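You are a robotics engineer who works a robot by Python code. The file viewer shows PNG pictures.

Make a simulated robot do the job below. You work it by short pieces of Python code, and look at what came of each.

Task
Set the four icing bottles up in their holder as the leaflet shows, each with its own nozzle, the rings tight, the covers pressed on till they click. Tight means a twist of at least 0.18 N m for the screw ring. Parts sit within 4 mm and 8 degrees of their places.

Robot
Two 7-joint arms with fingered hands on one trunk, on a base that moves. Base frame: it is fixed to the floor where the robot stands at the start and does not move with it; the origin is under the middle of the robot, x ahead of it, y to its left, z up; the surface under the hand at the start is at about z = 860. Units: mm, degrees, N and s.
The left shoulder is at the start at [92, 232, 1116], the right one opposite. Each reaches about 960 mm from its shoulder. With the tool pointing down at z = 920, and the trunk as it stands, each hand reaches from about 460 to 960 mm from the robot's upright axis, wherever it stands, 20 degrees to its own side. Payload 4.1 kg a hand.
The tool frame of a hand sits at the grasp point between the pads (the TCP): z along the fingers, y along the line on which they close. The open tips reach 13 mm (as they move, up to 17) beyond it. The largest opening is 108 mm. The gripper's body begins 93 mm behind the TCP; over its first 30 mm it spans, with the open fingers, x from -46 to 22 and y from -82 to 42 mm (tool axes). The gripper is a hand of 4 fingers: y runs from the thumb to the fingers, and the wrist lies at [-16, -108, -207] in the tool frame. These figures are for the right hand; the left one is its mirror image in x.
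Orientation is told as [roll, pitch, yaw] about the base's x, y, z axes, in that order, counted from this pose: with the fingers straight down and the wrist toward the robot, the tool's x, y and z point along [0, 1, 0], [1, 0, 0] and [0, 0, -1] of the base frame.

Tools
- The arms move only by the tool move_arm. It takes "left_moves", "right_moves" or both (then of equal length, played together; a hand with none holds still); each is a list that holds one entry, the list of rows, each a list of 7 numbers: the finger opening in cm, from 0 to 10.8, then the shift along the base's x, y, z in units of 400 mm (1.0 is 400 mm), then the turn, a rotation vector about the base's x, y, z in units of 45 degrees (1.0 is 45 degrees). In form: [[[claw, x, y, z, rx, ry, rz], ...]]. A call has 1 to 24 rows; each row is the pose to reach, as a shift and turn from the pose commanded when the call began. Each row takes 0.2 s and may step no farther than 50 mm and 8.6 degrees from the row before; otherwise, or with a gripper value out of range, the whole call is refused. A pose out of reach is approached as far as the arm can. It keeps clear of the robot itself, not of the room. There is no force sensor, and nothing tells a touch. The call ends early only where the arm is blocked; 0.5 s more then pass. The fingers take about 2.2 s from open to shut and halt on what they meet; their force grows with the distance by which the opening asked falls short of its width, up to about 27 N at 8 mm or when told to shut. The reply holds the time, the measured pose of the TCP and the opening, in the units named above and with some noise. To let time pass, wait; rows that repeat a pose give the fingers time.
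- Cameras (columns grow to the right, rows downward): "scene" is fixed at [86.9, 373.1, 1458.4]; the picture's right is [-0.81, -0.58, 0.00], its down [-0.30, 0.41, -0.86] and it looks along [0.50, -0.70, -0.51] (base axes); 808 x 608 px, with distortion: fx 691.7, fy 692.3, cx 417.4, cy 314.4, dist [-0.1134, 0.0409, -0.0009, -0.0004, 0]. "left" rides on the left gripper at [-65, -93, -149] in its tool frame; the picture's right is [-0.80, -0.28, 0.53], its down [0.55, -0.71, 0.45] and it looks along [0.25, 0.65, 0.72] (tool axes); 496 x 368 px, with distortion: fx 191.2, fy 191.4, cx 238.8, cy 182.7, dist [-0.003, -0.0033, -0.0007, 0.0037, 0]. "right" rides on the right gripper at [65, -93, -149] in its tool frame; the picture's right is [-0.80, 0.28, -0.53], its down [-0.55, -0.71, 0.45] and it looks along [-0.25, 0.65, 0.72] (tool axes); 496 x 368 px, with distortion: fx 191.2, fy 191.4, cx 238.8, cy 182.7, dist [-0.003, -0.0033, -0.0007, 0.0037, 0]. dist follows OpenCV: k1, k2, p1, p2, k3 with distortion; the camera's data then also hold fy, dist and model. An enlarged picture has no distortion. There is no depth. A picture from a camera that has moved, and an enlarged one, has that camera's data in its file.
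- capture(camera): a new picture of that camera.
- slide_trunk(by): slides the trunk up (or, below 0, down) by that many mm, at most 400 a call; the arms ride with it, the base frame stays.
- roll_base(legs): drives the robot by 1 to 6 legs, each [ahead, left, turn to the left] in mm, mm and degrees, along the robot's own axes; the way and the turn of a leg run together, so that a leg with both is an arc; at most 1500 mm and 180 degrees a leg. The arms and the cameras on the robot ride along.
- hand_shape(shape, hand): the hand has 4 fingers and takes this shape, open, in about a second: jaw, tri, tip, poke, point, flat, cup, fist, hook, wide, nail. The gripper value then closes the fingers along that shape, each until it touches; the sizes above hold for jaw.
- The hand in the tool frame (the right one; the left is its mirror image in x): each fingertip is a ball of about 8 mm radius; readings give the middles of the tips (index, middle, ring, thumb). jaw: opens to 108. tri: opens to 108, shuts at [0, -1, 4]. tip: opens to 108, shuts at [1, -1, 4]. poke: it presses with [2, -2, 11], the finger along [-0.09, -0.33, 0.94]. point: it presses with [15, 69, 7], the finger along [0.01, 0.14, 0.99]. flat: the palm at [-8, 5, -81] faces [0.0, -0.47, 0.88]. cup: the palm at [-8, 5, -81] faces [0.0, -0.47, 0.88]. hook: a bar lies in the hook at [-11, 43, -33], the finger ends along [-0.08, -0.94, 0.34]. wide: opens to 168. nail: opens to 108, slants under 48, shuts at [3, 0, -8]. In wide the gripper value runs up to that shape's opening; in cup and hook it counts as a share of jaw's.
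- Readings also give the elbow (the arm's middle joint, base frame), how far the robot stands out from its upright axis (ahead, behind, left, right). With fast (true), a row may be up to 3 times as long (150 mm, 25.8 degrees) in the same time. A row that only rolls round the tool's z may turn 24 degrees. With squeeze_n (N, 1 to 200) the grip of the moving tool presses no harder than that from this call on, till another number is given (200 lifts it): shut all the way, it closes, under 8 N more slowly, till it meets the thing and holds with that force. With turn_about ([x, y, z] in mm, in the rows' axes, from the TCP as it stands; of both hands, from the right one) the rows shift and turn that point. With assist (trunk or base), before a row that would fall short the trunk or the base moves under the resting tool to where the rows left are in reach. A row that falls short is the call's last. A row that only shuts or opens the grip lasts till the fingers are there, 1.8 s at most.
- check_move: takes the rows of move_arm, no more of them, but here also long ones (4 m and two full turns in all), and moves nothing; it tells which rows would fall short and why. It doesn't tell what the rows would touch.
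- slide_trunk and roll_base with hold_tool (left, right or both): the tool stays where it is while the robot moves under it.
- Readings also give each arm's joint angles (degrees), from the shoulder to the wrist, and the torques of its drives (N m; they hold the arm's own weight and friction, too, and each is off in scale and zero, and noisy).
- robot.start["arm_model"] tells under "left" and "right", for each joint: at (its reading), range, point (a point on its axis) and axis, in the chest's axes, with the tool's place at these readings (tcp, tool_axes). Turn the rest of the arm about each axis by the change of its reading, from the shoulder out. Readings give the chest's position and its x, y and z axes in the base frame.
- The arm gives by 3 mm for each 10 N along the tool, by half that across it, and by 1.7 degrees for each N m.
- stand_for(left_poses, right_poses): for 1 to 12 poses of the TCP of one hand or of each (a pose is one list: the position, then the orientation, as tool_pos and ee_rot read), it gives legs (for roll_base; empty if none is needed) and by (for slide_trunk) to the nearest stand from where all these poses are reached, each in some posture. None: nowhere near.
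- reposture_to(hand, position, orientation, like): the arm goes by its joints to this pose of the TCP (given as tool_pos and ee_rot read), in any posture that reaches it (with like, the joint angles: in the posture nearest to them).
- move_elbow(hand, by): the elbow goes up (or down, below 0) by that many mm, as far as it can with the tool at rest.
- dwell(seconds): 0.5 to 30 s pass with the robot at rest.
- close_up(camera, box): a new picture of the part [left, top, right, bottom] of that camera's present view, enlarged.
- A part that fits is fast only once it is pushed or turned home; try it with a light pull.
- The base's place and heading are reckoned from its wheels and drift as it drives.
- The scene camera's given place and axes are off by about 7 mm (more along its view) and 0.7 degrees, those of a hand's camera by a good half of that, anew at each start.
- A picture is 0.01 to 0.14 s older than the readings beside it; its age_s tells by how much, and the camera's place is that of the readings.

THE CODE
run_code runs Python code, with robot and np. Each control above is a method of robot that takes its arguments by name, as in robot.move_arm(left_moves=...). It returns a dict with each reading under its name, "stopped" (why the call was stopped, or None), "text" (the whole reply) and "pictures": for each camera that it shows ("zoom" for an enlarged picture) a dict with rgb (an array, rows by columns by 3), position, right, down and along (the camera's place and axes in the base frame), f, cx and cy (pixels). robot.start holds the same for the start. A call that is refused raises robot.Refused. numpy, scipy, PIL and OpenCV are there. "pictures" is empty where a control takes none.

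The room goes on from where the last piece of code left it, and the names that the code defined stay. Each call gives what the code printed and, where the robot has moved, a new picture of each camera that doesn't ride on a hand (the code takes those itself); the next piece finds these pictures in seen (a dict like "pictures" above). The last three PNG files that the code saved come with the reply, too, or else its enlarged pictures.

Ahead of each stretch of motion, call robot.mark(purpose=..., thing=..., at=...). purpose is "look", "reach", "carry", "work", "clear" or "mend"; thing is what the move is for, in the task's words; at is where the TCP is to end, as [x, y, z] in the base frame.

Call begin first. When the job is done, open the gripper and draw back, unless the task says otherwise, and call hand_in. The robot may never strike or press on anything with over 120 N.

Request:
begin()

```text
The code runs in /workdir/runs/start0.
time: 0.0
left_tool_pos: [605.5, 19.7, 1196.2]
left_ee_rot: [0.2, 0.1, 0.0]
left_opening: 107.6
left_shape: jaw
left_fingertips: [[-9.3, 60.8, 3.9], [10.0, 62.1, 4.5], [28.2, 62.0, 0.4], [6.4, -60.7, 2.6]]
left_joint angles: [96.3, 37.0, -43.5, 107.1, 71.1, -115.4, 79.6]
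left_joint torques: [23.12, 6.12, 7.14, -1.08, -1.44, 0.27, 0.37]
left_elbow: [452.4, 318.3, 1210.4]
right_tool_pos: [410.0, -385.9, 1120.8]
right_ee_rot: [0.1, 0.1, 0.0]
right_opening: 107.6
right_shape: jaw
right_fingertips: [[9.4, 61.0, 3.8], [-9.3, 62.2, 4.4], [-28.1, 61.3, -0.5], [-6.7, -60.2, 2.1]]
right_joint angles: [5.3, 98.5, 36.6, 118.4, -82.4, 90.8, -145.5]
right_joint torques: [7.45, 13.23, 7.61, -5.11, 0.52, -0.66, 0.22]
right_elbow: [103.0, -616.0, 1171.1]
trunk travel left (down, up): [-600.0, 340.0]
robot x, y, heading: [-3.1, 3.2, 0.1]
stands out: [687.0, 289.0, 388.0, 691.0]
chest position: [2.3, -1.5, 1092.9]
chest axes: [[1.0, 0.0, -0.0033], [0.0, 1.0, 0.0017], [0.0033, -0.0017, 1.0]]
at 0 s; pictures: scene
```

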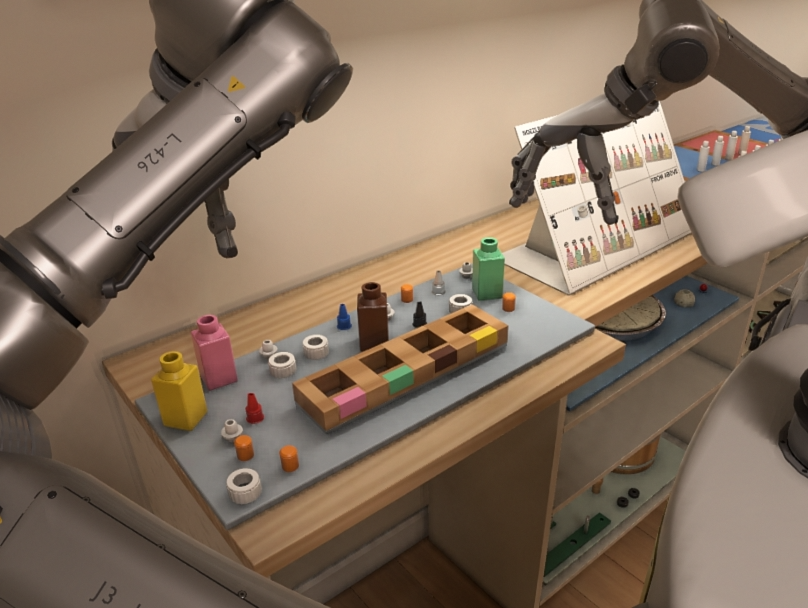

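```python
from PIL import Image
import os
print(os.getcwd())
print(robot.start.keys())
def sv(p,name,scale=1):
    im=Image.fromarray(p['rgb'])
    if scale!=1: im=im.resize((int(im.width*scale),int(im.height*scale)),Image.LANCZOS)
    im.save(name)
r=robot.close_up(camera='scene',box=[500,90,720,300]); z=r['pictures']['zoom']; print({k:(v if k!='rgb' else v.shape) for k,v in z.items()}); sv(z,'leaf.png')
r=robot.capture(camera='left'); L0=r['pictures']['left']; sv(L0,'l.png',2)
r=robot.capture(camera='right'); R0=r['pictures']['right']; sv(R0,'r.png',2)
print({k:(v if k!='rgb' else v.shape) for k,v in R0.items()})
print(robot.start['arm_model'])
```

```text
/workdir/runs/start0
dict_keys(['stopped', 'text', 'time', 'left_tool_pos', 'left_ee_rot', 'left_opening', 'left_shape', 'left_fingertips', 'left_joint angles', 'left_joint torques', 'left_elbow', 'right_tool_pos', 'right_ee_rot', 'right_opening', 'right_shape', 'right_fingertips', 'right_joint angles', 'right_joint torques', 'right_elbow', 'trunk travel left (down, up)', 'robot x, y, heading', 'stands out', 'chest position', 'chest axes', 'pictures', 'arm_model'])
{'position': array([  86.9,  373.1, 1458.4]), 'right': array([-0.8116, -0.5842,  0.    ]), 'down': array([-0.2965,  0.4119, -0.8616]), 'along': array([ 0.5034, -0.6993, -0.5075]), 'f': 1943.0, 'cx': -151.3, 'cy': 649.6, 'age_s': 0.038, 'rgb': (609, 808, 3)}
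{'position': array([ 316.3, -320.3, 1271.5]), 'right': array([ 0.2831, -0.7981,  0.5317]), 'down': array([-0.7061, -0.5487, -0.4477]), 'along': array([ 0.6491, -0.2487, -0.7189]), 'f': 191.2, 'cx': 238.8, 'cy': 182.7, 'fy': 191.4, 'dist': array([-0.003 , -0.0033, -0.0007,  0.0037,  0.    ]), 'model': 'radial', 'age_s': 0.046, 'rgb': (368, 496, 3)}
{'left': {'at': [96.31, 37.04, -43.45, 107.12, 71.14, -115.43, 79.65], 'range': [[-66.0, 170.0], [-23.0, 147.0], [-147.0, 147.0], [2.0, 144.0], [-164.0, 164.0], [-115.0, 115.0], [-172.0, 172.0]], 'point': [[66.4, 167.5, 0.2], [87.9, 234.0, 23.3], [195.2, 267.8, 46.4], [450.4, 320.2, 117.0], [466.1, 227.5, 174.7], [487.6, 40.2, 312.7], [521.0, 40.1, 269.0]], 'axis': [[0.001, -0.9558, -0.2939], [-0.113, -0.2921, 0.9497], [-0.9342, -0.2942, -0.2017], [0.3233, -0.4597, -0.8271], [0.1311, 0.8874, -0.442], [-0.7823, -0.1812, -0.596], [-0.6063, 0.0018, 0.7953]], 'slides': [False, False, False, False, False, False, False], 'tcp': [597.0, 23.5, 106.4], 'tool_axes': [[-0.0001, 1.0, -0.0024], [1.0, 0.0001, 0.0056], [0.0056, -0.0024, -1.0]]}, 'right': {'at': [5.28, 98.49, 36.61, 118.37, -82.39, 90.79, -145.54], 'range': [[-66.0, 170.0], [-23.0, 147.0], [-147.0, 147.0], [2.0, 144.0], [-164.0, 164.0], [-115.0, 115.0], [-172.0, 172.0]], 'point': [[66.4, -163.8, 0.8], [68.4, -237.4, 1.0], [69.9, -350.9, 18.2], [97.0, -612.4, 79.3], [176.9, -578.3, 147.2], [292.8, -397.4, 239.1], [326.2, -397.5, 195.4]], 'axis': [[-0.001, -0.9548, 0.2971], [-0.9955, -0.0273, -0.0911], [0.0134, -0.9886, 0.15], [-0.6692, 0.1026, 0.736], [0.6474, 0.5667, 0.5096], [-0.4502, 0.8239, -0.3443], [0.606, -0.0012, -0.7955]], 'slides': [False, False, False, False, False, False, False], 'tcp': [402.1, -381.5, 32.7], 'tool_axes': [[-0.0002, 1.0, -0.0017], [1.0, 0.0002, 0.0052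], [0.0052, -0.0017, -1.0]]}}
at 0 s; pictures: leaf.png, l.png, r.png
```

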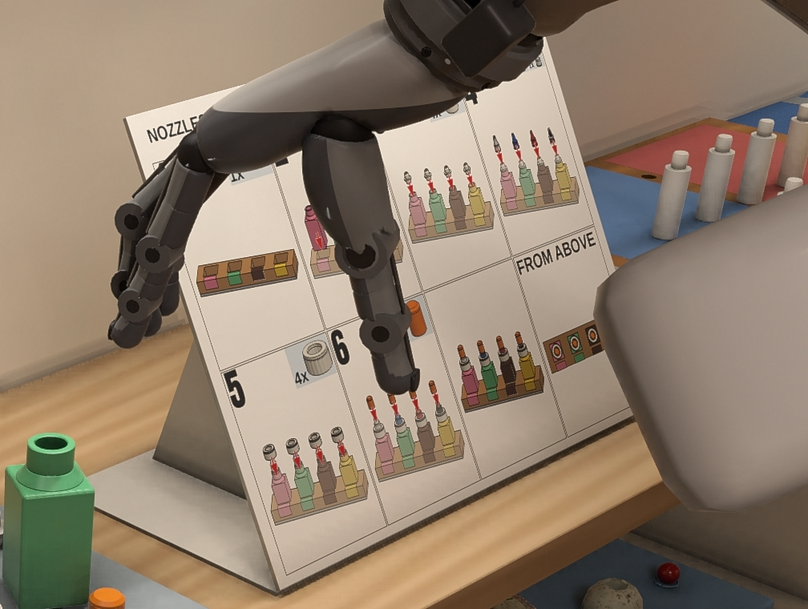

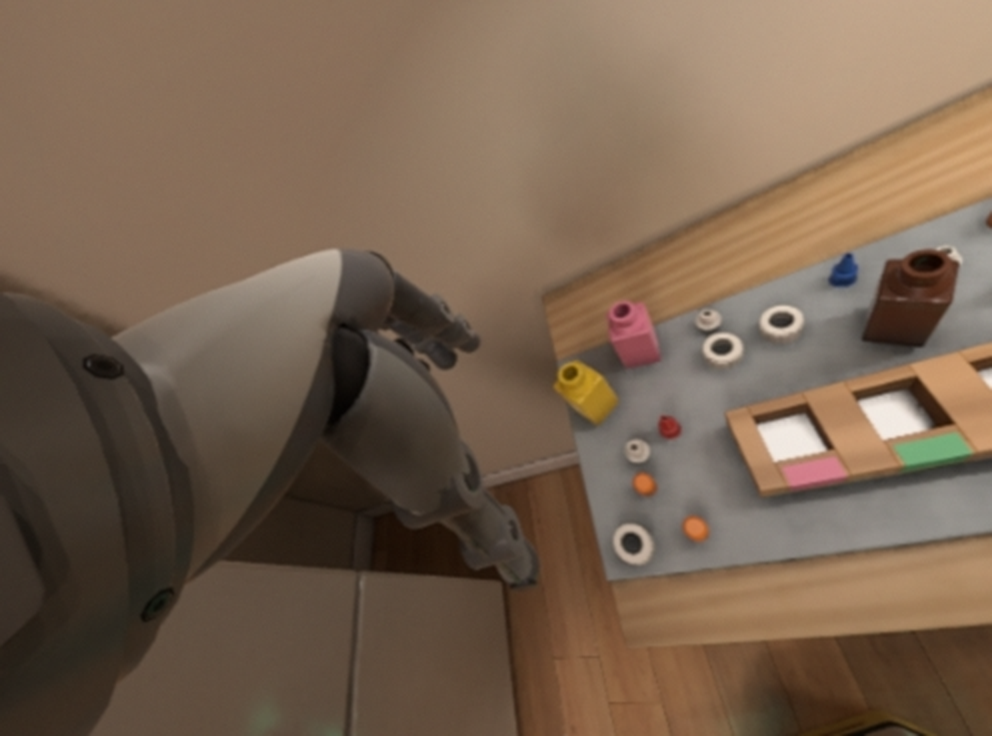

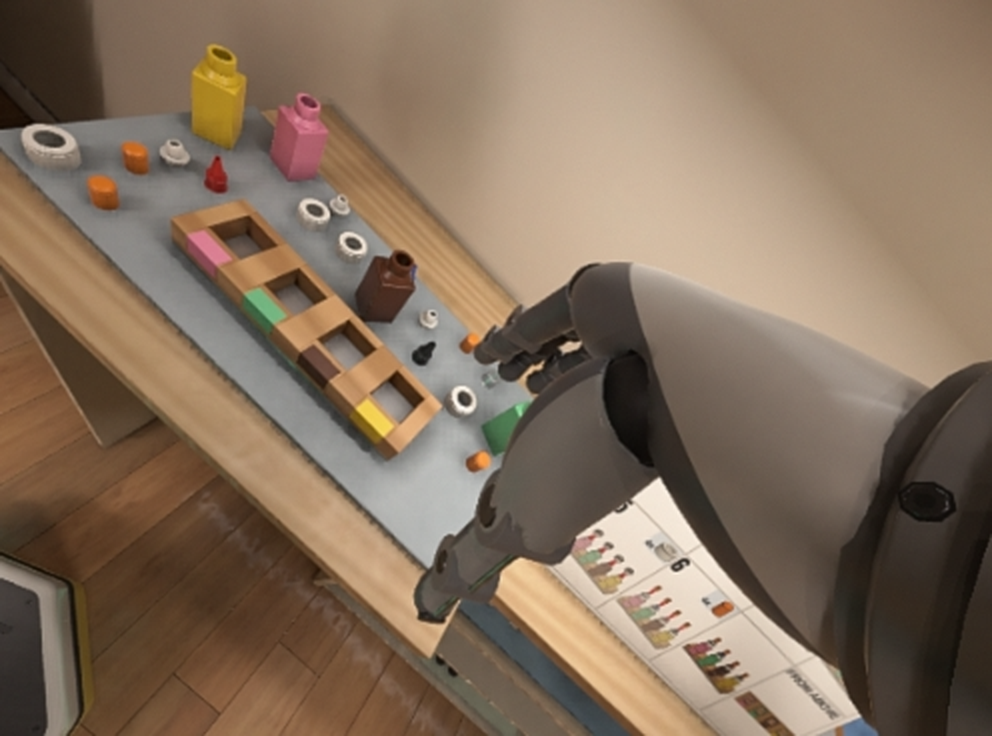

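```python
Z={}
def zoom(cam,box,name):
    r=robot.close_up(camera=cam,box=box); z=r['pictures']['zoom']; Z[name]=z; sv(z,name+'.png'); return z
zoom('scene',[590,100,700,180],'z1')
zoom('scene',[550,190,690,290],'z2')
zoom('scene',[510,110,620,200],'z3')
```

```text
at 0 s; pictures: z1.png, z2.png, z3.png
```

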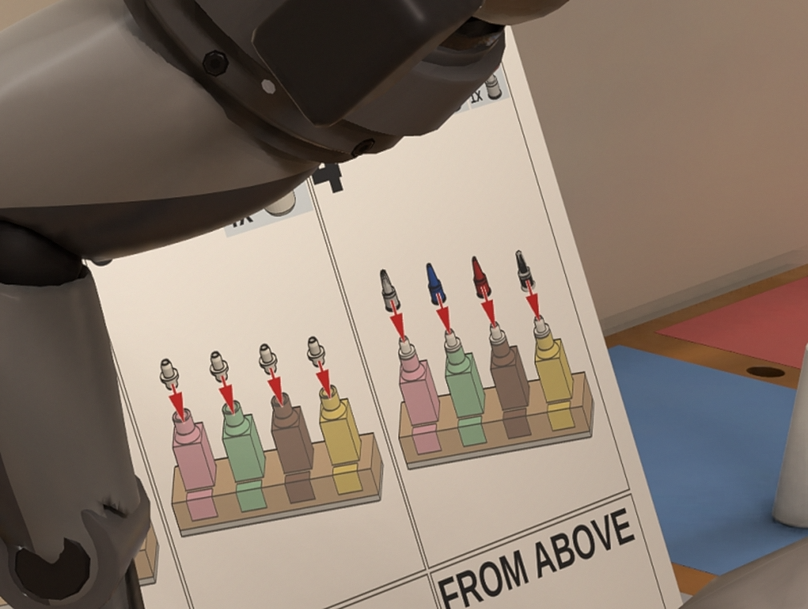

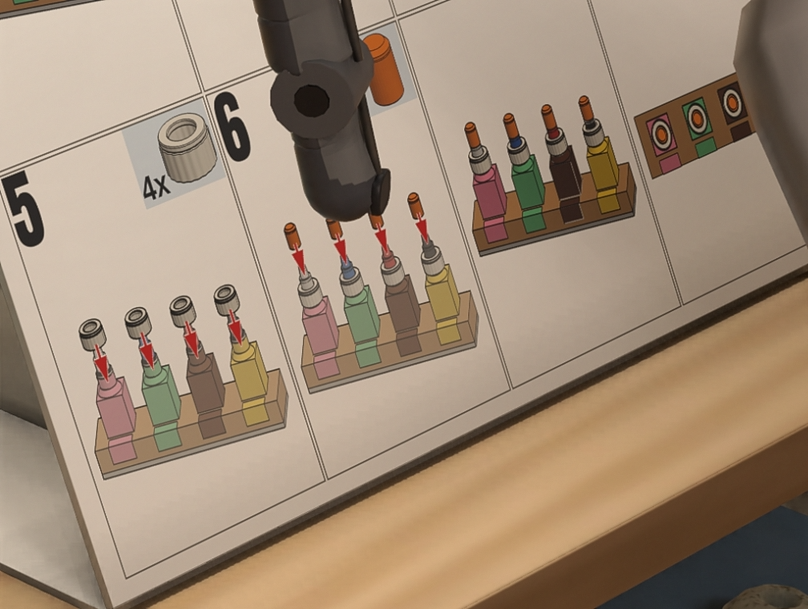

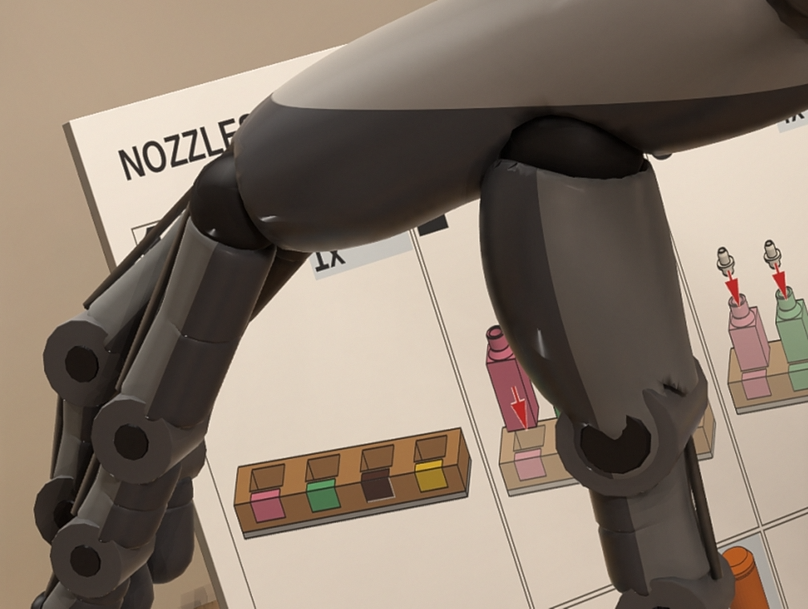

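```python
zoom('scene',[140,300,340,450],'m1')
zoom('scene',[190,390,350,510],'m2')
zoom('scene',[320,230,530,385],'m3')
```

```text
at 0 s; pictures: m1.png, m2.png, m3.png
```

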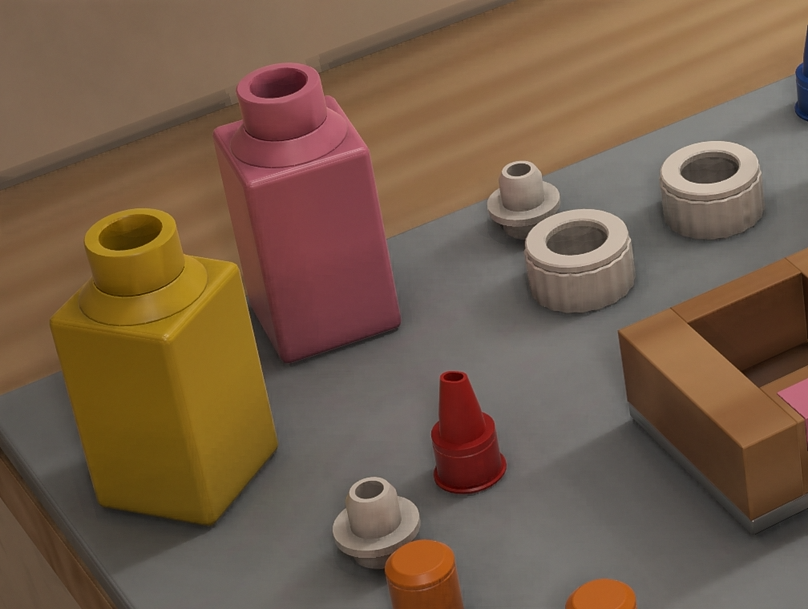

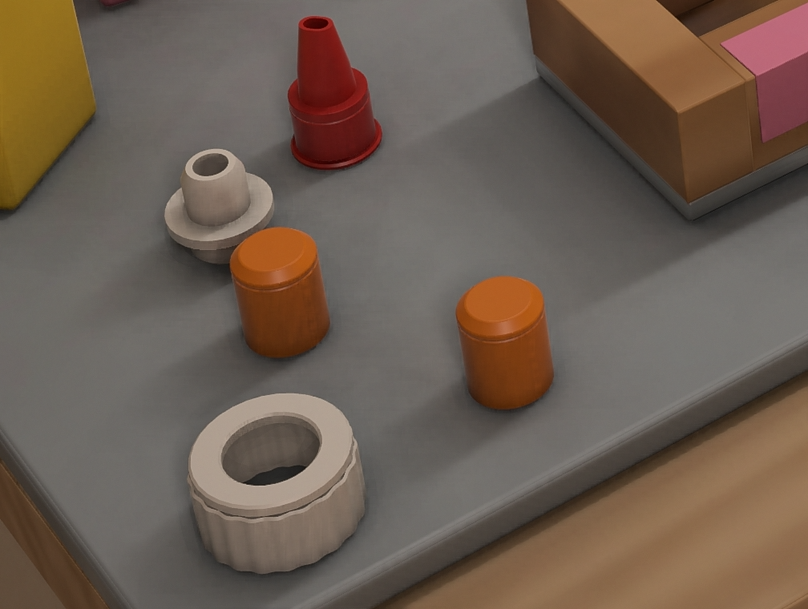

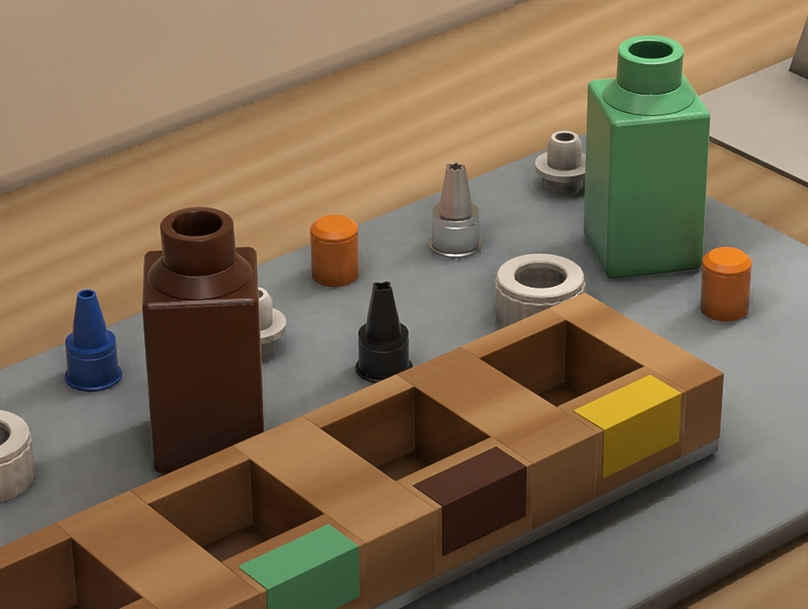

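```python
import cv2
from scipy.spatial.transform import Rotation as Rot
np.set_printoptions(precision=1,suppress=True,linewidth=160)
S0=robot.start['pictures']['scene']
def ray(p,u,v):
    if 'dist' in p and p.get('dist') is not None:
        K=np.array([[p['f'],0,p['cx']],[0,p.get('fy',p['f']),p['cy']],[0,0,1]])
        x,y=cv2.undistortPoints(np.array([[[u,v]]],float),K,np.array(p['dist'],float))[0,0]
    else:
        x=(u-p['cx'])/p['f']; y=(v-p['cy'])/p['f']
    d=np.array(p['along'])+x*np.array(p['right'])+y*np.array(p['down'])
    return np.array(p['position'],float),d/np.linalg.norm(d)
def onz(p,u,v,z):
    o,d=ray(p,u,v); return o+d*(z-o[2])/d[2]
def proj(p,X):
    X=np.atleast_2d(np.array(X,float))-p['position']
    c=np.stack([X@p['right'],X@p['down'],X@p['along']],1)
    if 'dist' in p and p.get('dist') is not None:
        K=np.array([[p['f'],0,p['cx']],[0,p.get('fy',p['f']),p['cy']],[0,0,1]])
        return cv2.projectPoints(c,np.zeros(3),np.zeros(3),K,np.array(p['dist'],float))[0][:,0]
    return np.stack([p['f']*c[:,0]/c[:,2]+p['cx'],p['f']*c[:,1]/c[:,2]+p['cy']],1)
def tri(*obs):
    A=np.zeros((3,3));b=np.zeros(3);rs=[]
    for p,u,v in obs:
        o,d=ray(p,u,v);M=np.eye(3)-np.outer(d,d);A+=M;b+=M@o;rs.append((o,M))
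    X=np.linalg.solve(A,b)
    return X,[round(float(np.linalg.norm(M@(X-o))),1) for o,M in rs]
a=zoom('left',[270,140,400,290],'l1')
b=zoom('left',[350,100,496,260],'l2')
c=zoom('right',[0,10,190,150],'r1')
print({k:(v if k!='rgb' else v.shape) for k,v in a.items()})
```

```text
{'position': array([ 513.5,  -46.5, 1344.1]), 'right': array([-0.3, -0.8, -0.5]), 'down': array([-0.7,  0.5, -0.4]), 'along': array([ 0.6,  0.2, -0.7]), 'f': 470.1, 'cx': 12.3, 'cy': 104.6, 'age_s': 0.042, 'rgb': (369, 496, 3)}
at 0 s; pictures: l1.png, l2.png, r1.png
```

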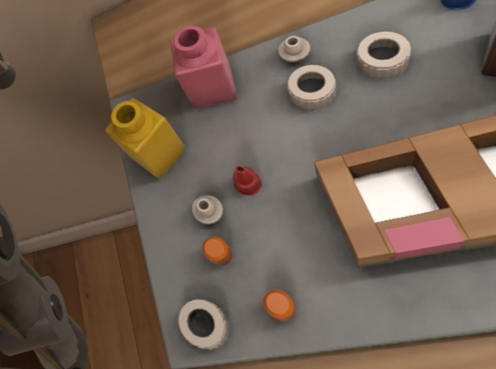

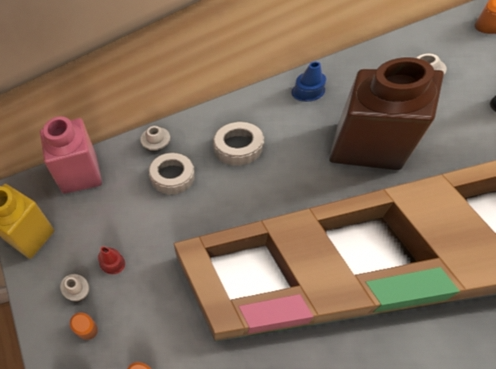

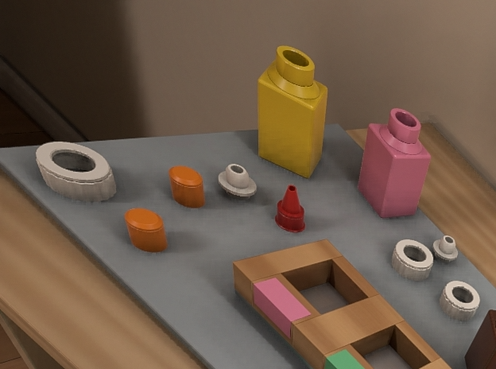

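```python
m1,m2,m3,l1,l2,r1=[Z[k] for k in ['m1','m2','m3','l1','l2','r1']]
print('yellow top',tri((m1,130,232),(l1,127,113),(r1,295,58)))
print('pink top',tri((m1,279,82),(l1,189,39),(r1,405,118)))
print('red tip',tri((m2,316,22),(l1,240,170),(r1,292,187)))
print('coupler1 top',tri((m2,211,164),(l1,203,205),(r1,236,169)))
print('cover1',tri((m2,274,252),(l1,214,249),(r1,185,174)))
print('cover2',tri((m2,501,301),(l1,278,305),(r1,143,217)))
print('ring1',tri((m2,272,451),(l1,201,324),(r1,72,159)))
print('ring2',tri((m1,578,237),(l1,311,81),(r1,413,252)))
print('ring3',tri((m1,710,167),(l1,384,49),(r1,461,294)))
print('coupler2',tri((m1,519,170),(l1,292,42),(r1,448,240)))
print('holder corner far-left',tri((m1,619,331),(l1,316,161),(r1,329,240)))
zoom('right',[140,100,290,250],'r2')
zoom('right',[190,150,280,245],'r3')
zoom('right',[75,90,175,180],'r4')
```

```text
yellow top (array([746.3, -17.1, 982.2]), [1.1, 6.3, 6.8])
pink top (array([ 777.3, -100.1,  983.8]), [2.7, 4.8, 5.9])
red tip (array([673. , -71.4, 924.2]), [3.5, 7.3, 6.8])
coupler1 top (array([666.2, -28. , 910.1]), [3.3, 8.3, 7.8])
cover1 (array([629.8, -15.7, 908.5]), [3.3, 8.3, 7.6])
cover2 (array([572.3, -34.7, 908.4]), [3.8, 8.8, 7.9])
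ring1 (array([584.4,  26.5, 903.1]), [3.1, 8.8, 7.7])
ring2 (array([ 717.6, -167.5,  906.3]), [4.8, 8.6, 8.3])
ring3 (array([ 709.7, -227.9,  905.7]), [5.9, 8.5, 8.8])
coupler2 (array([ 760.2, -180.5,  911. ]), [5.1, 7.6, 7.9])
holder corner far-left (array([ 650.4, -122.9,  920.2]), [4.1, 7.6, 7.4])
at 0 s; pictures: r2.png, r3.png, r4.png
```

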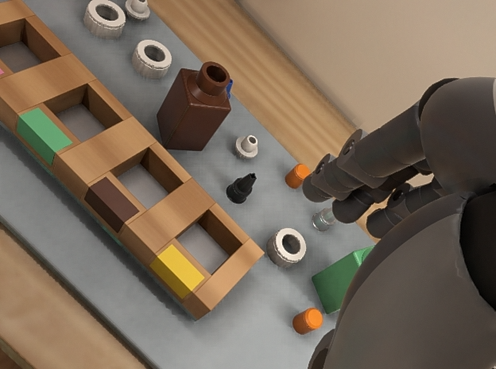

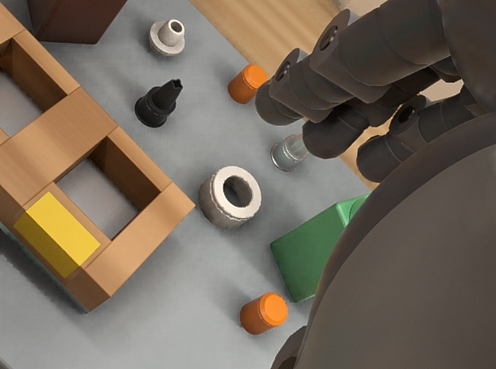

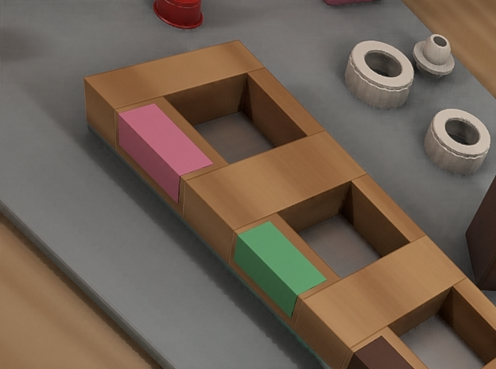

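```python
np.set_printoptions(precision=3,suppress=True,linewidth=160)
for i in range(5):
    r=robot.capture(camera='right'); p=r['pictures']['right']
    print(p['position'],p['along'],p['right'],r.get('right_tool_pos'),r.get('right_ee_rot'),r.get('right_joint angles'),r.get('right_joint torques'))
print(r.keys()); print(r['text'])
for k in ['r1','r2','r3','r4']: print(Z[k]['position'],Z[k]['along'])
print(R0['position'],R0['along'])
```

```text
[ 316.3 -320.3 1271.5] [ 0.649 -0.249 -0.719] [ 0.283 -0.798  0.532] None None None None
[ 316.3 -320.3 1271.5] [ 0.649 -0.249 -0.719] [ 0.283 -0.798  0.532] None None None None
[ 316.3 -320.3 1271.5] [ 0.649 -0.249 -0.719] [ 0.283 -0.798  0.532] None None None None
[ 316.3 -320.3 1271.5] [ 0.649 -0.249 -0.719] [ 0.283 -0.798  0.532] None None None None
[ 316.3 -320.3 1271.5] [ 0.649 -0.249 -0.719] [ 0.283 -0.798  0.532] None None None None
dict_keys(['stopped', 'text', 'taken', 'pictures'])
taken
[ 316.3 -320.3 1271.5] [ 0.649 -0.249 -0.719]
[ 316.3 -320.3 1271.5] [ 0.649 -0.249 -0.719]
[ 316.3 -320.3 1271.5] [ 0.649 -0.249 -0.719]
[ 316.3 -320.3 1271.5] [ 0.649 -0.249 -0.719]
[ 316.3 -320.3 1271.5] [ 0.649 -0.249 -0.719]
at 0 s; pictures: none, as the robot has not moved
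```

```python
zoom('scene',[285,345,420,446],'h1')
zoom('scene',[385,290,520,391],'h2')
zoom('scene',[410,225,545,326],'h3')
```

```text
at 0 s; pictures: h1.png, h2.png, h3.png
```

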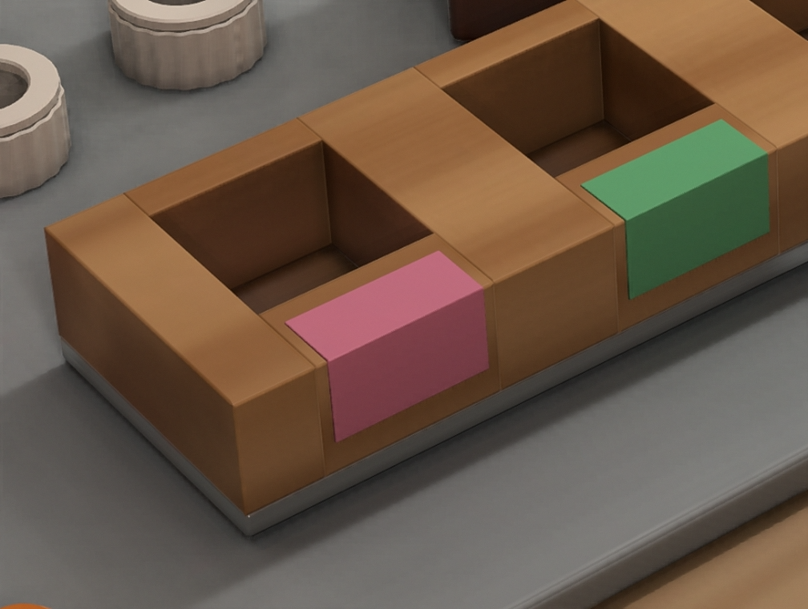

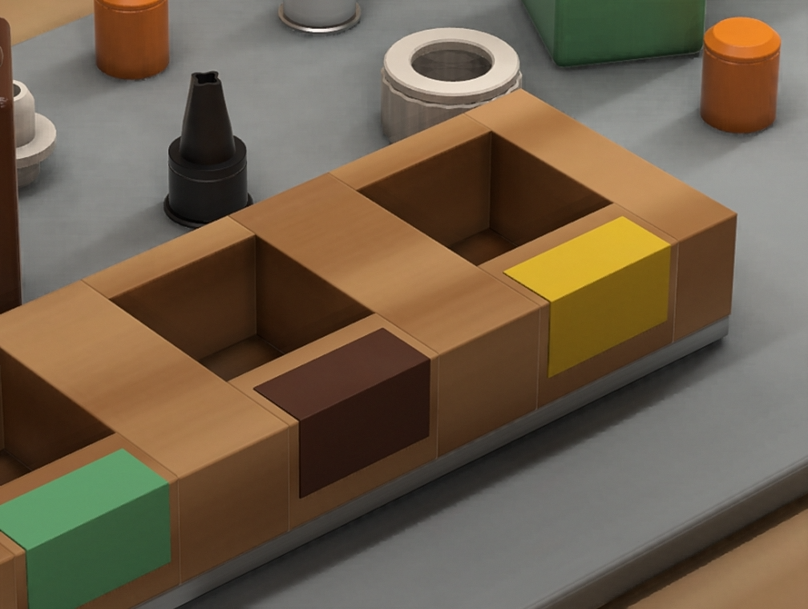

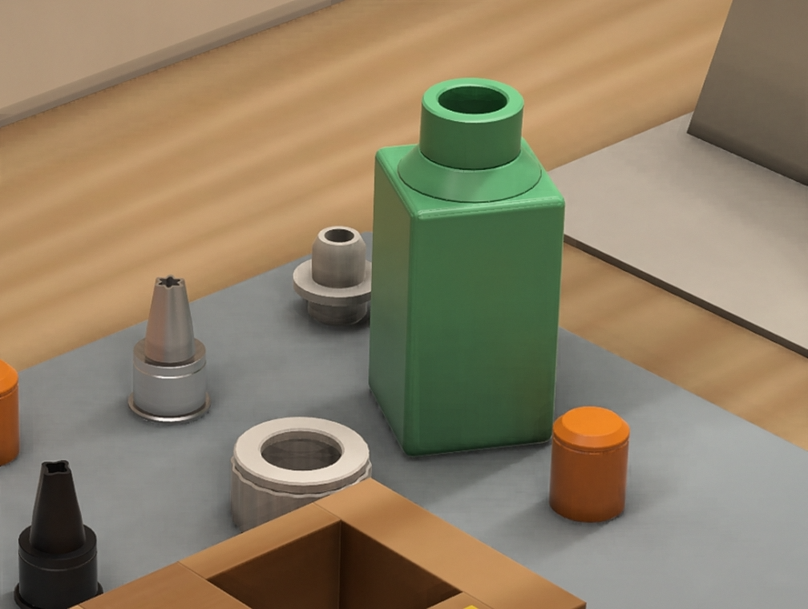

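```python
zoom('left',[355,185,445,252],'hl1');sv(Z['hl1'],'hl1.png',2)
zoom('left',[410,165,496,245],'hl2');sv(Z['hl2'],'hl2.png',2)
zoom('right',[145,165,235,232],'hr2');sv(Z['hr2'],'hr2.png',2)
```

```text
at 0 s; pictures: hl1.png, hl2.png, hr2.png
```

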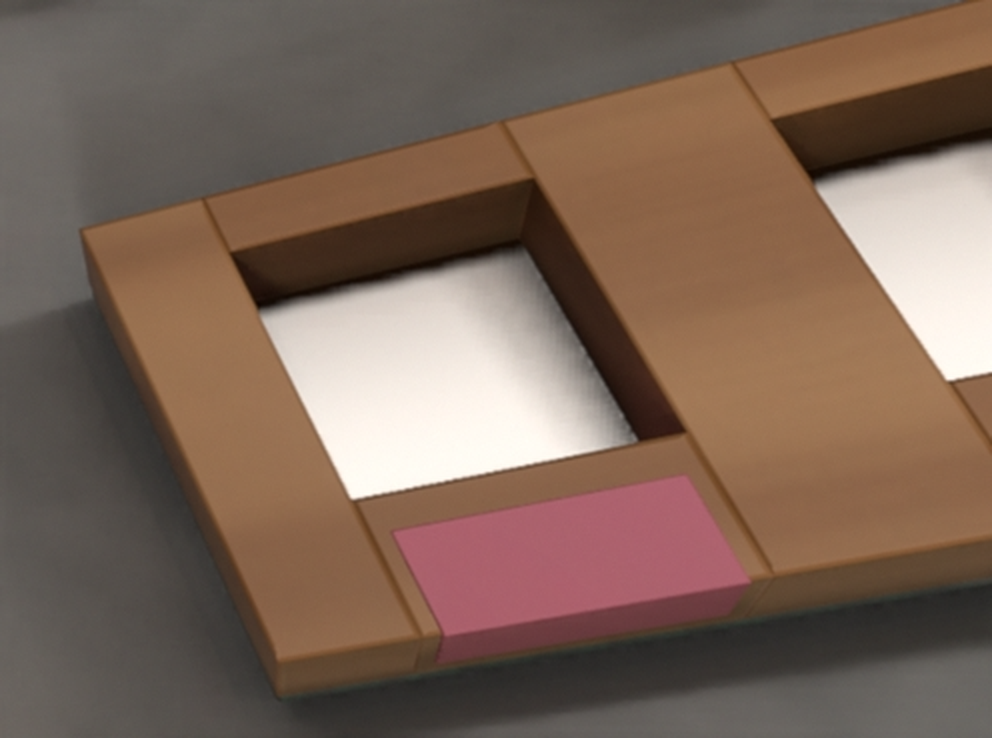

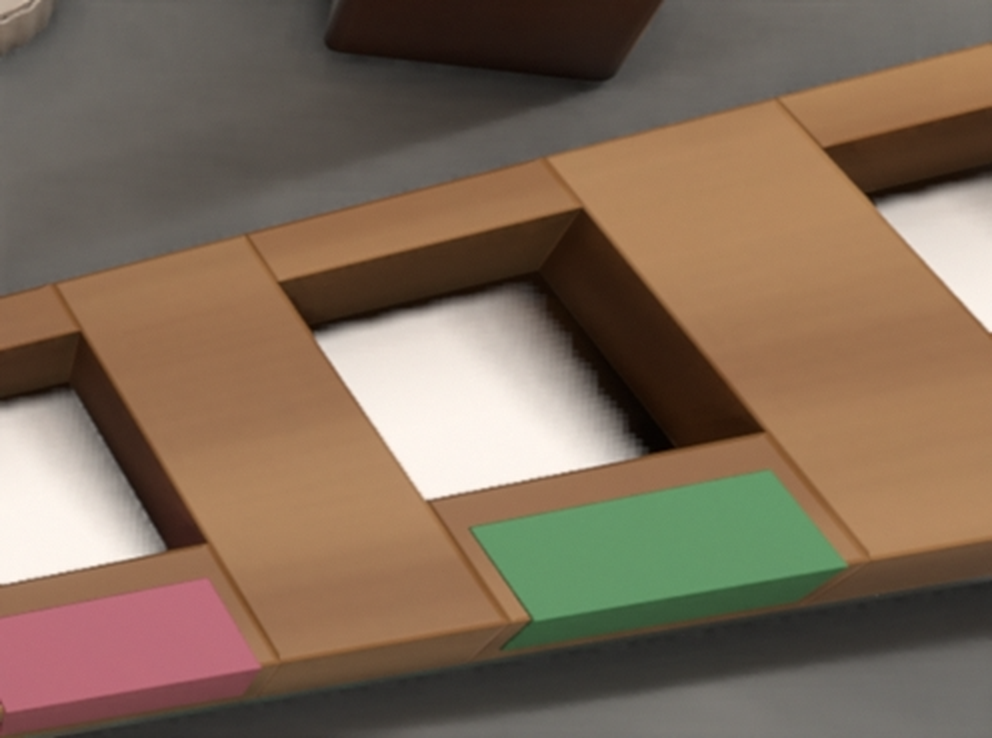

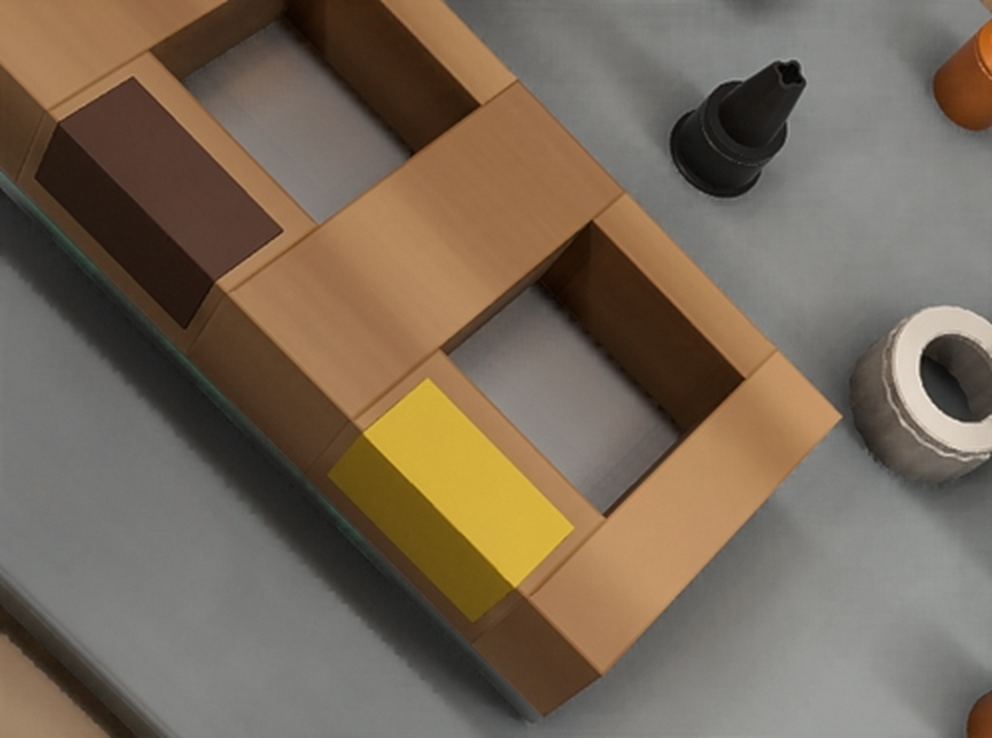

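```python
from scipy.optimize import least_squares
np.set_printoptions(precision=2,suppress=True,linewidth=160)
CAL={'scene':np.zeros(6),'left':np.zeros(6),'right':np.zeros(6)}
for k,v in Z.items():
    v['cam']='scene' if v['rgb'].shape[1]>600 else ('left' if k in('l1','l2','hl1','hl2') else 'right')
S0['cam']='scene';L0['cam']='left';R0['cam']='right'
def orth(p):
    R=np.stack([p['right'],p['down'],p['along']],1).astype(float)
    U,s,Vt=np.linalg.svd(R);return U@Vt
def cor(p,cal=None):
    cal=cal or CAL
    c=cal[p['cam']]
    if '_R' not in p: p['_R']=orth(p)
    R=p['_R']; q={k:p[k] for k in ('f','cx','cy','fy','dist','rgb','cam') if k in p}
    q['position']=np.array(p['position'],float)+R@c[:3]
    R2=R@Rot.from_rotvec(np.radians(c[3:])).as_matrix()
    q['right'],q['down'],q['along']=R2.T
    return q
def zoom(cam,box,name,scale=None):
    r=robot.close_up(camera=cam,box=[int(round(b)) for b in box]); z=r['pictures']['zoom']; z['cam']=cam; Z[name]=z
    sv(z,name+'.png',scale or (1 if cam=='scene' else 2)); return z
OBS=[]  # (picture, name, u, v)
def add(pic,scale=1,**kw):
    for n,(u,v) in kw.items(): OBS.append((pic,n,(u+.5)/scale-.5,(v+.5)/scale-.5))
add('h1',FL=(46,229),NL=(235,405),p0FL=(149,216),p0FR=(324,141),p0NR=(433,233),p0NL=(258,315),p1FL=(441,88),p1FR=(600,18),p1NR=(714,104),p1NL=(556,178),NLw=(248,515),FLw=(59,335))
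add('h2',FR=(521,89),NR=(737,214),p3FL=(356,191),p3FR=(492,131),p3NR=(613,203),p3NL=(478,266),p2FL=(108,299),p2FR=(256,235),p2NR=(375,313),p2NL=(227,381),p1NR=(114,431),NRw=(731,316))
add('hl1',2,FL=(81,231),NL=(277,660),p0FL=(231,252),p0FR=(535,179),p0NR=(686,432),p0NL=(353,500),p1FL=(771,120),p1NL=(948,381))
add('hl2',2,p0FR=(80,332),p0NR=(207,544),p1FL=(278,282),p1FR=(583,208),p1NR=(765,432),p1NL=(427,501),p2FL=(824,148))
add('hr2',2,FR=(843,417),NR=(603,675),p3FL=(592,220),p3FR=(747,378),p3NR=(606,517),p3NL=(441,350),p2FR=(481,104),p2NR=(316,224),p2NL=(149,50))
add('r4',FL=(240,40),NL=(84,78),p0FL=(248,72),p0NL=(164,96),p0FR=(309,136),p0NR=(228,163),p1FL=(351,180),p1NL=(277,211),p1FR=(412,242),p1NR=(341,277),p2FL=(452,286),p2NL=(387,325))
add('m1',yel=(130,232),pink=(279,82),ring2=(578,237),ring3=(710,167),cp2=(519,170))
add('m2',red=(316,22),cp1=(211,164),cv1=(274,252),cv2=(501,301),ring1=(272,451))
add('l1',yel=(127,113),pink=(189,39),red=(240,170),cp1=(203,205),cv1=(214,249),cv2=(278,305),ring1=(201,324),ring2=(311,81),ring3=(384,49),cp2=(292,42))
add('r1',yel=(295,58),pink=(405,118),red=(292,187),cp1=(236,169),cv1=(185,174),cv2=(143,217),ring1=(72,159),ring2=(413,252),ring3=(461,294),cp2=(448,240))
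add('m3',brown=(197,222),blue=(87,293),cv3=(334,225))
add('l2',brown=(405,73),blue=(316,64))
add('r2',brown=(215,73))
add('h3',ring4=(301,447),cv4=(591,420),black=(55,466))
add('r3',ring4=(236,190),cv4=(274,308))
add('hr2',2,black=(791,72))
# holder params: cx,cy,ztop,yaw,pitch,pocket,halfL,near,far,depth
HP=np.array([610,-290,915,0,80,46,165,45,35,30.])
def hpt(n,H):
    cx,cy,zt,yaw,pit,pk,hl,ne,fa,dp=H
    z=zt
    if n[0]=='p':
        i=int(n[1]); b=(1.5-i)*pit+(pk/2 if n[3]=='L' else -pk/2); a=pk/2 if n[2]=='F' else -pk/2
    else:
        a=fa if n[0]=='F' else -ne; b=hl if n[1]=='L' else -hl
        if n.endswith('w'): z=zt-dp
    c,s=np.cos(np.radians(yaw)),np.sin(np.radians(yaw))
    return np.array([cx+c*a-s*b,cy+s*a+c*b,z])
def ish(n): return n in('FL','NL','FR','NR','NLw','FLw','NRw','FRw') or (n[0]=='p' and n[1].isdigit())
PT={}
EXTRA=[]
def BA(verbose=True):
    global HP,CAL
    names=sorted({n for _,n,_,_ in OBS if not ish(n)})
    x0=[CAL['scene'],CAL['left'],CAL['right'],HP]
    for n in names:
        x0.append(tri(*[(cor(Z[p]),u,v) for p,m,u,v in OBS if m==n])[0])
    x0=np.concatenate(x0)
    pics=sorted({p for p,_,_,_ in OBS})
    def res(x,raw=False):
        cal={'scene':x[:6],'left':x[6:12],'right':x[12:18]};H=x[18:28]
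        P={n:x[28+3*i:31+3*i] for i,n in enumerate(names)}
        out=[];lab=[]
        for p in pics:
            q=cor(Z[p],cal); o=[(n,u,v) for pp,n,u,v in OBS if pp==p]
            X=np.array([hpt(n,H) if ish(n) else P[n] for n,_,_ in o])
            e=proj(q,X)-np.array([(u,v) for _,u,v in o])
            out.append(e.ravel()/1.0); lab+= [(p,n,ee) for (n,_,_),ee in zip(o,e)]
        if raw: return lab
        out.append(x[:6]/[4,4,7,.45,.45,.45]);out.append(x[6:12]/[2.5,2.5,4,.27,.27,.27]);out.append(x[12:18]/[2.5,2.5,4,.27,.27,.27])
        for f in EXTRA: out.append(f(cal,H,P))
        return np.concatenate(out)
    s=least_squares(res,x0,loss='soft_l1',f_scale=2.0)
    x=s.x;CAL={'scene':x[:6],'left':x[6:12],'right':x[12:18]};HP=x[18:28]
    for i,n in enumerate(names): PT[n]=x[28+3*i:31+3*i]
    sd=np.sqrt(np.diag(np.linalg.inv(s.jac.T@s.jac)))
    if verbose:
        for k in CAL: print(k,CAL[k])
        print('HP',HP,'\nsd',sd[:28])
        for n in names: print(n,PT[n])
        lab=res(x,True); print('rms',np.sqrt(np.mean([e@e for _,_,e in lab])))
        print([(p,n,e.round(1)) for p,n,e in lab if np.linalg.norm(e)>2.5])
BA()
```

```text
code9:81: RuntimeWarning: invalid value encountered in sqrt
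  sd=np.sqrt(np.diag(np.linalg.inv(s.jac.T@s.jac)))
scene [ 0.34  3.42  3.84 -0.62 -0.28  0.89]
left [-1.31  2.52 -6.15 -0.27  0.28  0.43]
right [ 2.73 -1.02  6.83  0.03  0.18 -0.11]
HP [ 576.49 -265.35  910.12  -16.21   77.82   45.36  159.4    45.8    33.64   29.93] 
sd [2.8  2.94 5.2  0.1  0.17 0.12 2.15 2.33 3.4  0.22 0.2  0.19 2.4  2.21 3.46 0.17 0.17 0.15 3.64 2.46 4.73 0.19 0.67 0.4  1.37 0.42 0.35 0.34]
black [ 633.55 -383.13  912.91]
blue [ 729.53 -311.71  912.61]
brown [ 657.74 -298.55  973.29]
cp1 [670.29 -26.38 899.7 ]
cp2 [ 765.6  -182.15  899.72]
cv1 [633.25 -13.64 898.43]
cv2 [574.8  -32.56 898.52]
cv3 [-502.1  1153.17 1991.75]
cv4 [ 539.6  -502.15  900.44]
pink [ 783.8  -100.89  973.41]
red [677.2  -70.67 913.36]
ring1 [586.94  29.79 893.53]
ring2 [ 722.15 -168.58  894.39]
ring3 [ 714.15 -230.04  894.07]
ring4 [ 601.42 -452.86  895.68]
yel [752.29 -15.61 972.44]
rms 0.85346464657697
[('h2', 'p1NR', array([2.1, 1.5]))]
at 0 s; pictures: none, as the robot has not moved
```

```python
OBS=[o for o in OBS if o[1]!='cv3']
def zat(p,u,v,xy):
    # height where the ray passes nearest to the vertical through xy
    o,d=ray(p,u,v); t=((np.array(xy[:2])-o[:2])@d[:2])/(d[:2]@d[:2]); X=o+t*d
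    return X[2], np.cross(d[:2]/np.linalg.norm(d[:2]),np.array(xy[:2])-X[:2])
print(zat(cor(Z['h1']),250,536,hpt('NL',HP)),zat(cor(Z['h2']),727,335,hpt('NR',HP)))
def look(cam,X,name,w=None,base=None):
    b=base or {'scene':S0}.get(cam)
    if b is None:
        b=robot.capture(camera=cam)['pictures'][cam]; b['cam']=cam
    u,v=proj(cor(b),X)[0]
    W,H=(808,608) if cam=='scene' else (496,368)
    w=w or W/6; h=w*H/W
    l=min(max(u-w/2,0),W-w); t=min(max(v-h/2,0),H-h)
    return zoom(cam,[l,t,l+w,t+h],name)
look('scene',[670,-45,890],'d1',w=80)
look('scene',[587,30,885],'d2',w=60)
look('scene',[752,-15,930],'d3',w=135)
```

```text
(np.float64(874.6583661560335), array(0.13)) (np.float64(874.0182097067257), array(-0.59))
at 0 s; pictures: d1.png, d2.png, d3.png
```

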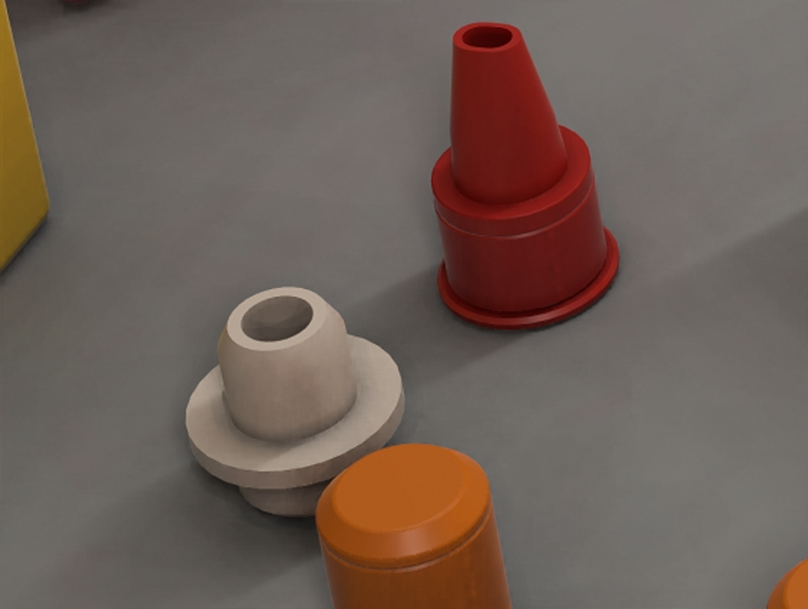

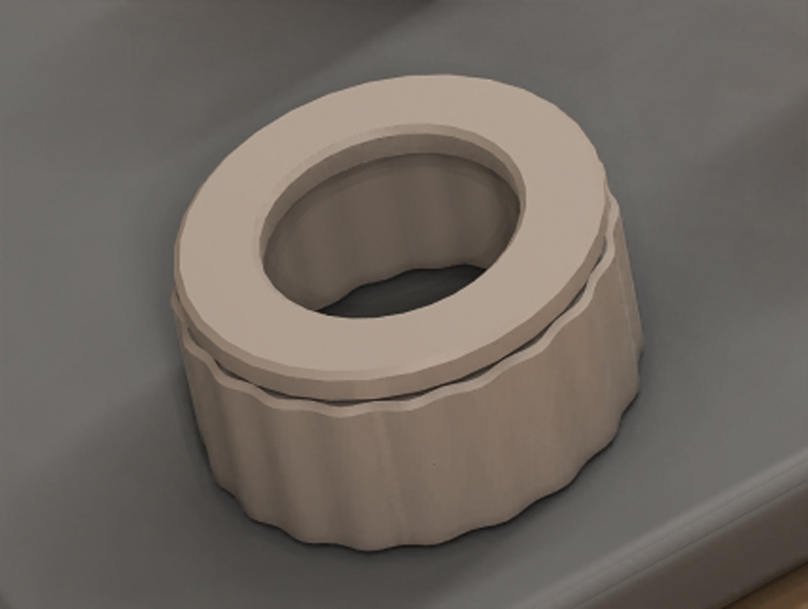

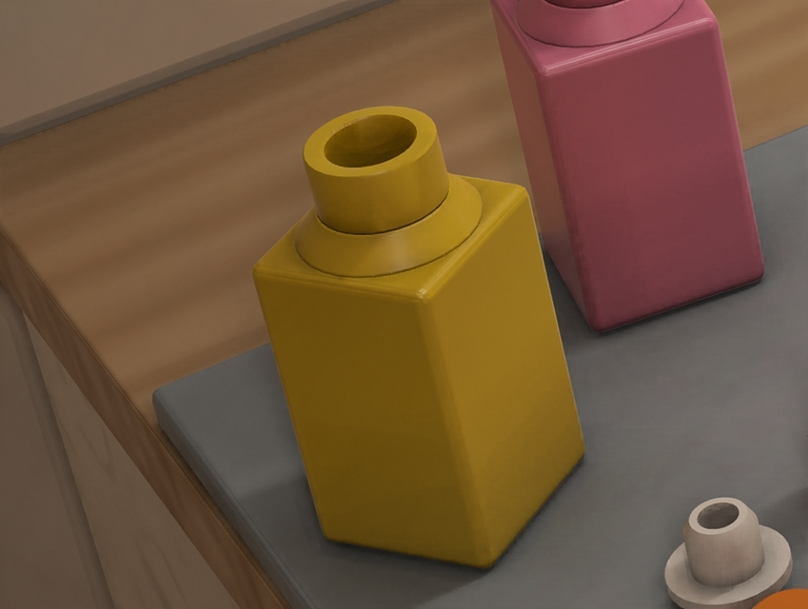

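```python
ZM=874.2
def circ(p,pts,xy=None,z=None,r=None,z0=900):
    # fit a level circle: unknowns whichever are None
    q=cor(p) if 'cam' in p and 'age_s' in p else p
    P0=np.array([onz(q,u,v,z if z is not None else z0) for u,v in pts])
    x0=[];
    if xy is None: x0+=list(P0.mean(0)[:2])
    if z is None: x0+=[z0]
    if r is None: x0+=[10]
    def un(x):
        x=list(x); a=xy[:2] if xy is not None else [x.pop(0),x.pop(0)]
        zz=z if z is not None else x.pop(0); rr=r if r is not None else x.pop(0); return np.array(a),zz,rr
    def res(x):
        a,zz,rr=un(x); return np.array([np.linalg.norm(onz(q,u,v,zz)[:2]-a)-rr for u,v in pts])
    s=least_squares(res,x0); a,zz,rr=un(s.x); return a,round(zz,2),round(rr,2),np.abs(s.fun).max().round(2)
d1,d2,d3=Z['d1'],Z['d2'],Z['d3']
print('coupler top',circ(d1,[(227,327),(284,288),(327,309),(266,350),(250,297),(305,340)],z=899.7))
c=circ(d1,[(227,327),(284,288),(327,309),(266,350),(250,297),(305,340)],z=899.7)[0]
print('flange top',circ(d1,[(187,417),(268,472),(402,385),(352,336),(218,366),(340,455),(215,457)],xy=c,z0=888))
print('flange bot',circ(d1,[(268,489),(215,474),(188,435),(404,405),(310,484)],xy=c,z0=885))
print('spigot base',circ(d1,[(226,408),(280,440),(355,395),(330,428),(245,431)],xy=c,z0=888))
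print('plug bottom',circ(d1,[(240,492),(285,517),(260,510),(315,513)],xy=c,z=None,z0=875))
print('plug bottom',circ(d1,[(240,492),(285,517),(260,510),(315,513)],xy=c,z=ZM))
n=circ(d1,[(453,39),(490,23),(521,35),(485,53)],z=913.4);print('nozzle top',n);c=n[0]
print('shoulder',circ(d1,[(432,183),(495,222),(590,162),(562,126),(449,149),(555,206)],xy=c,z0=890))
print('cone base',circ(d1,[(451,172),(500,204),(567,165),(545,193)],xy=c,z0=890))
print('rim bottom',circ(d1,[(439,290),(510,328),(619,262),(580,309),(460,316)],xy=c,z0=875))
print('body bottom',circ(d1,[(448,280),(510,311),(607,257),(570,296)],xy=c,z0=875))
n=circ(d2,[(180,260),(360,381),(607,195),(440,75),(250,137),(530,325),(560,110)],z=893.8);print('ring top',n);c=n[0]
print('ring hole',circ(d2,[(259,250),(365,318),(525,195),(415,124),(470,290)],z=893.8))
print('ring bottom',circ(d2,[(370,551),(255,523),(212,474),(520,517),(640,385),(585,465)],xy=c,z0=874))
print('knurl top',circ(d2,[(350,416),(275,408),(215,378),(475,390),(590,302),(620,215)],xy=c,z0=890))
n=circ(d3,[(304,157),(358,176),(437,126),(385,106),(410,160),(330,120)],z=972.8);print('neck top',n);c=n[0]
print('neck hole',circ(d3,[(324,151),(360,168),(417,130),(380,114)],z=972.8))
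print('neck base',circ(d3,[(317,215),(365,234),(449,188),(420,219)],xy=c,z0=958))
print('cone base',circ(d3,[(296,240),(365,277),(482,205),(445,252),(315,268)],xy=c,z0=953))
for uv in [(253,270),(424,298),(528,187)]: print(onz(cor(d3),*uv,952))
for uv in [(324,539),(487,569),(584,456)]: print(onz(cor(d3),*uv,ZM))
m2=Z['m2']
print('cover top',circ(m2,[(467,303),(500,322),(535,297),(505,279)],z=898.5))
print('cover top',circ(m2,[(457,315),(497,336),(544,308)],z=895.5))
print('cover bottom',circ(m2,[(468,385),(505,408),(553,372),(535,399),(480,401)],z=ZM))
```

```text
coupler top (array([670.19, -26.15]), 899.7, np.float64(6.12), np.float64(0.11))
flange top (array([670.19, -26.15]), np.float64(886.19), np.float64(13.31), np.float64(0.37))
flange bot (array([670.19, -26.15]), np.float64(883.41), np.float64(13.43), np.float64(0.2))
spigot base (array([670.19, -26.15]), np.float64(886.68), np.float64(8.08), np.float64(0.34))
plug bottom (array([670.19, -26.15]), np.float64(874.61), np.float64(8.73), np.float64(0.16))
plug bottom (array([670.19, -26.15]), 874.2, np.float64(8.41), np.float64(0.29))
nozzle top (array([676.62, -70.  ]), 913.4, np.float64(3.79), np.float64(0.62))
shoulder (array([676.62, -70.  ]), np.float64(891.31), np.float64(10.38), np.float64(0.26))
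cone base (array([676.62, -70.  ]), np.float64(891.85), np.float64(7.6), np.float64(0.2))
rim bottom (array([676.62, -70.  ]), np.float64(874.56), np.float64(11.79), np.float64(0.17))
body bottom (array([676.62, -70.  ]), np.float64(876.3), np.float64(10.52), np.float64(0.2))
ring top (array([586.8 ,  29.94]), 893.8, np.float64(18.39), np.float64(0.32))
ring hole (array([587.26,  29.52]), 893.8, np.float64(11.6), np.float64(0.35))
ring bottom (array([586.8 ,  29.94]), np.float64(874.58), np.float64(19.23), np.float64(0.55))
knurl top (array([586.8 ,  29.94]), np.float64(890.35), np.float64(18.99), np.float64(0.19))
neck top (array([751.88, -15.36]), 972.8, np.float64(13.56), np.float64(0.41))
neck hole (array([751.6 , -15.36]), 972.8, np.float64(9.96), np.float64(0.31))
neck base (array([751.88, -15.36]), np.float64(958.16), np.float64(13.94), np.float64(0.18))
cone base (array([751.88, -15.36]), np.float64(951.03), np.float64(19.55), np.float64(0.55))
[760.62  13.22 952.  ]
[721.81  -1.26 952.  ]
[736.28 -40.41 952.  ]
[764.49  11.56 874.2 ]
[725.63  -2.77 874.2 ]
[739.19 -41.25 874.2 ]
cover top (array([575.07, -32.72]), 898.5, np.float64(7.8), np.float64(0.27))
cover top (array([576.38, -33.6 ]), 895.5, np.float64(10.53), np.float64(0.0))
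cover bottom (array([574.89, -32.04]), 874.2, np.float64(10.19), np.float64(0.2))
at 0 s; pictures: none, as the robot has not moved
```

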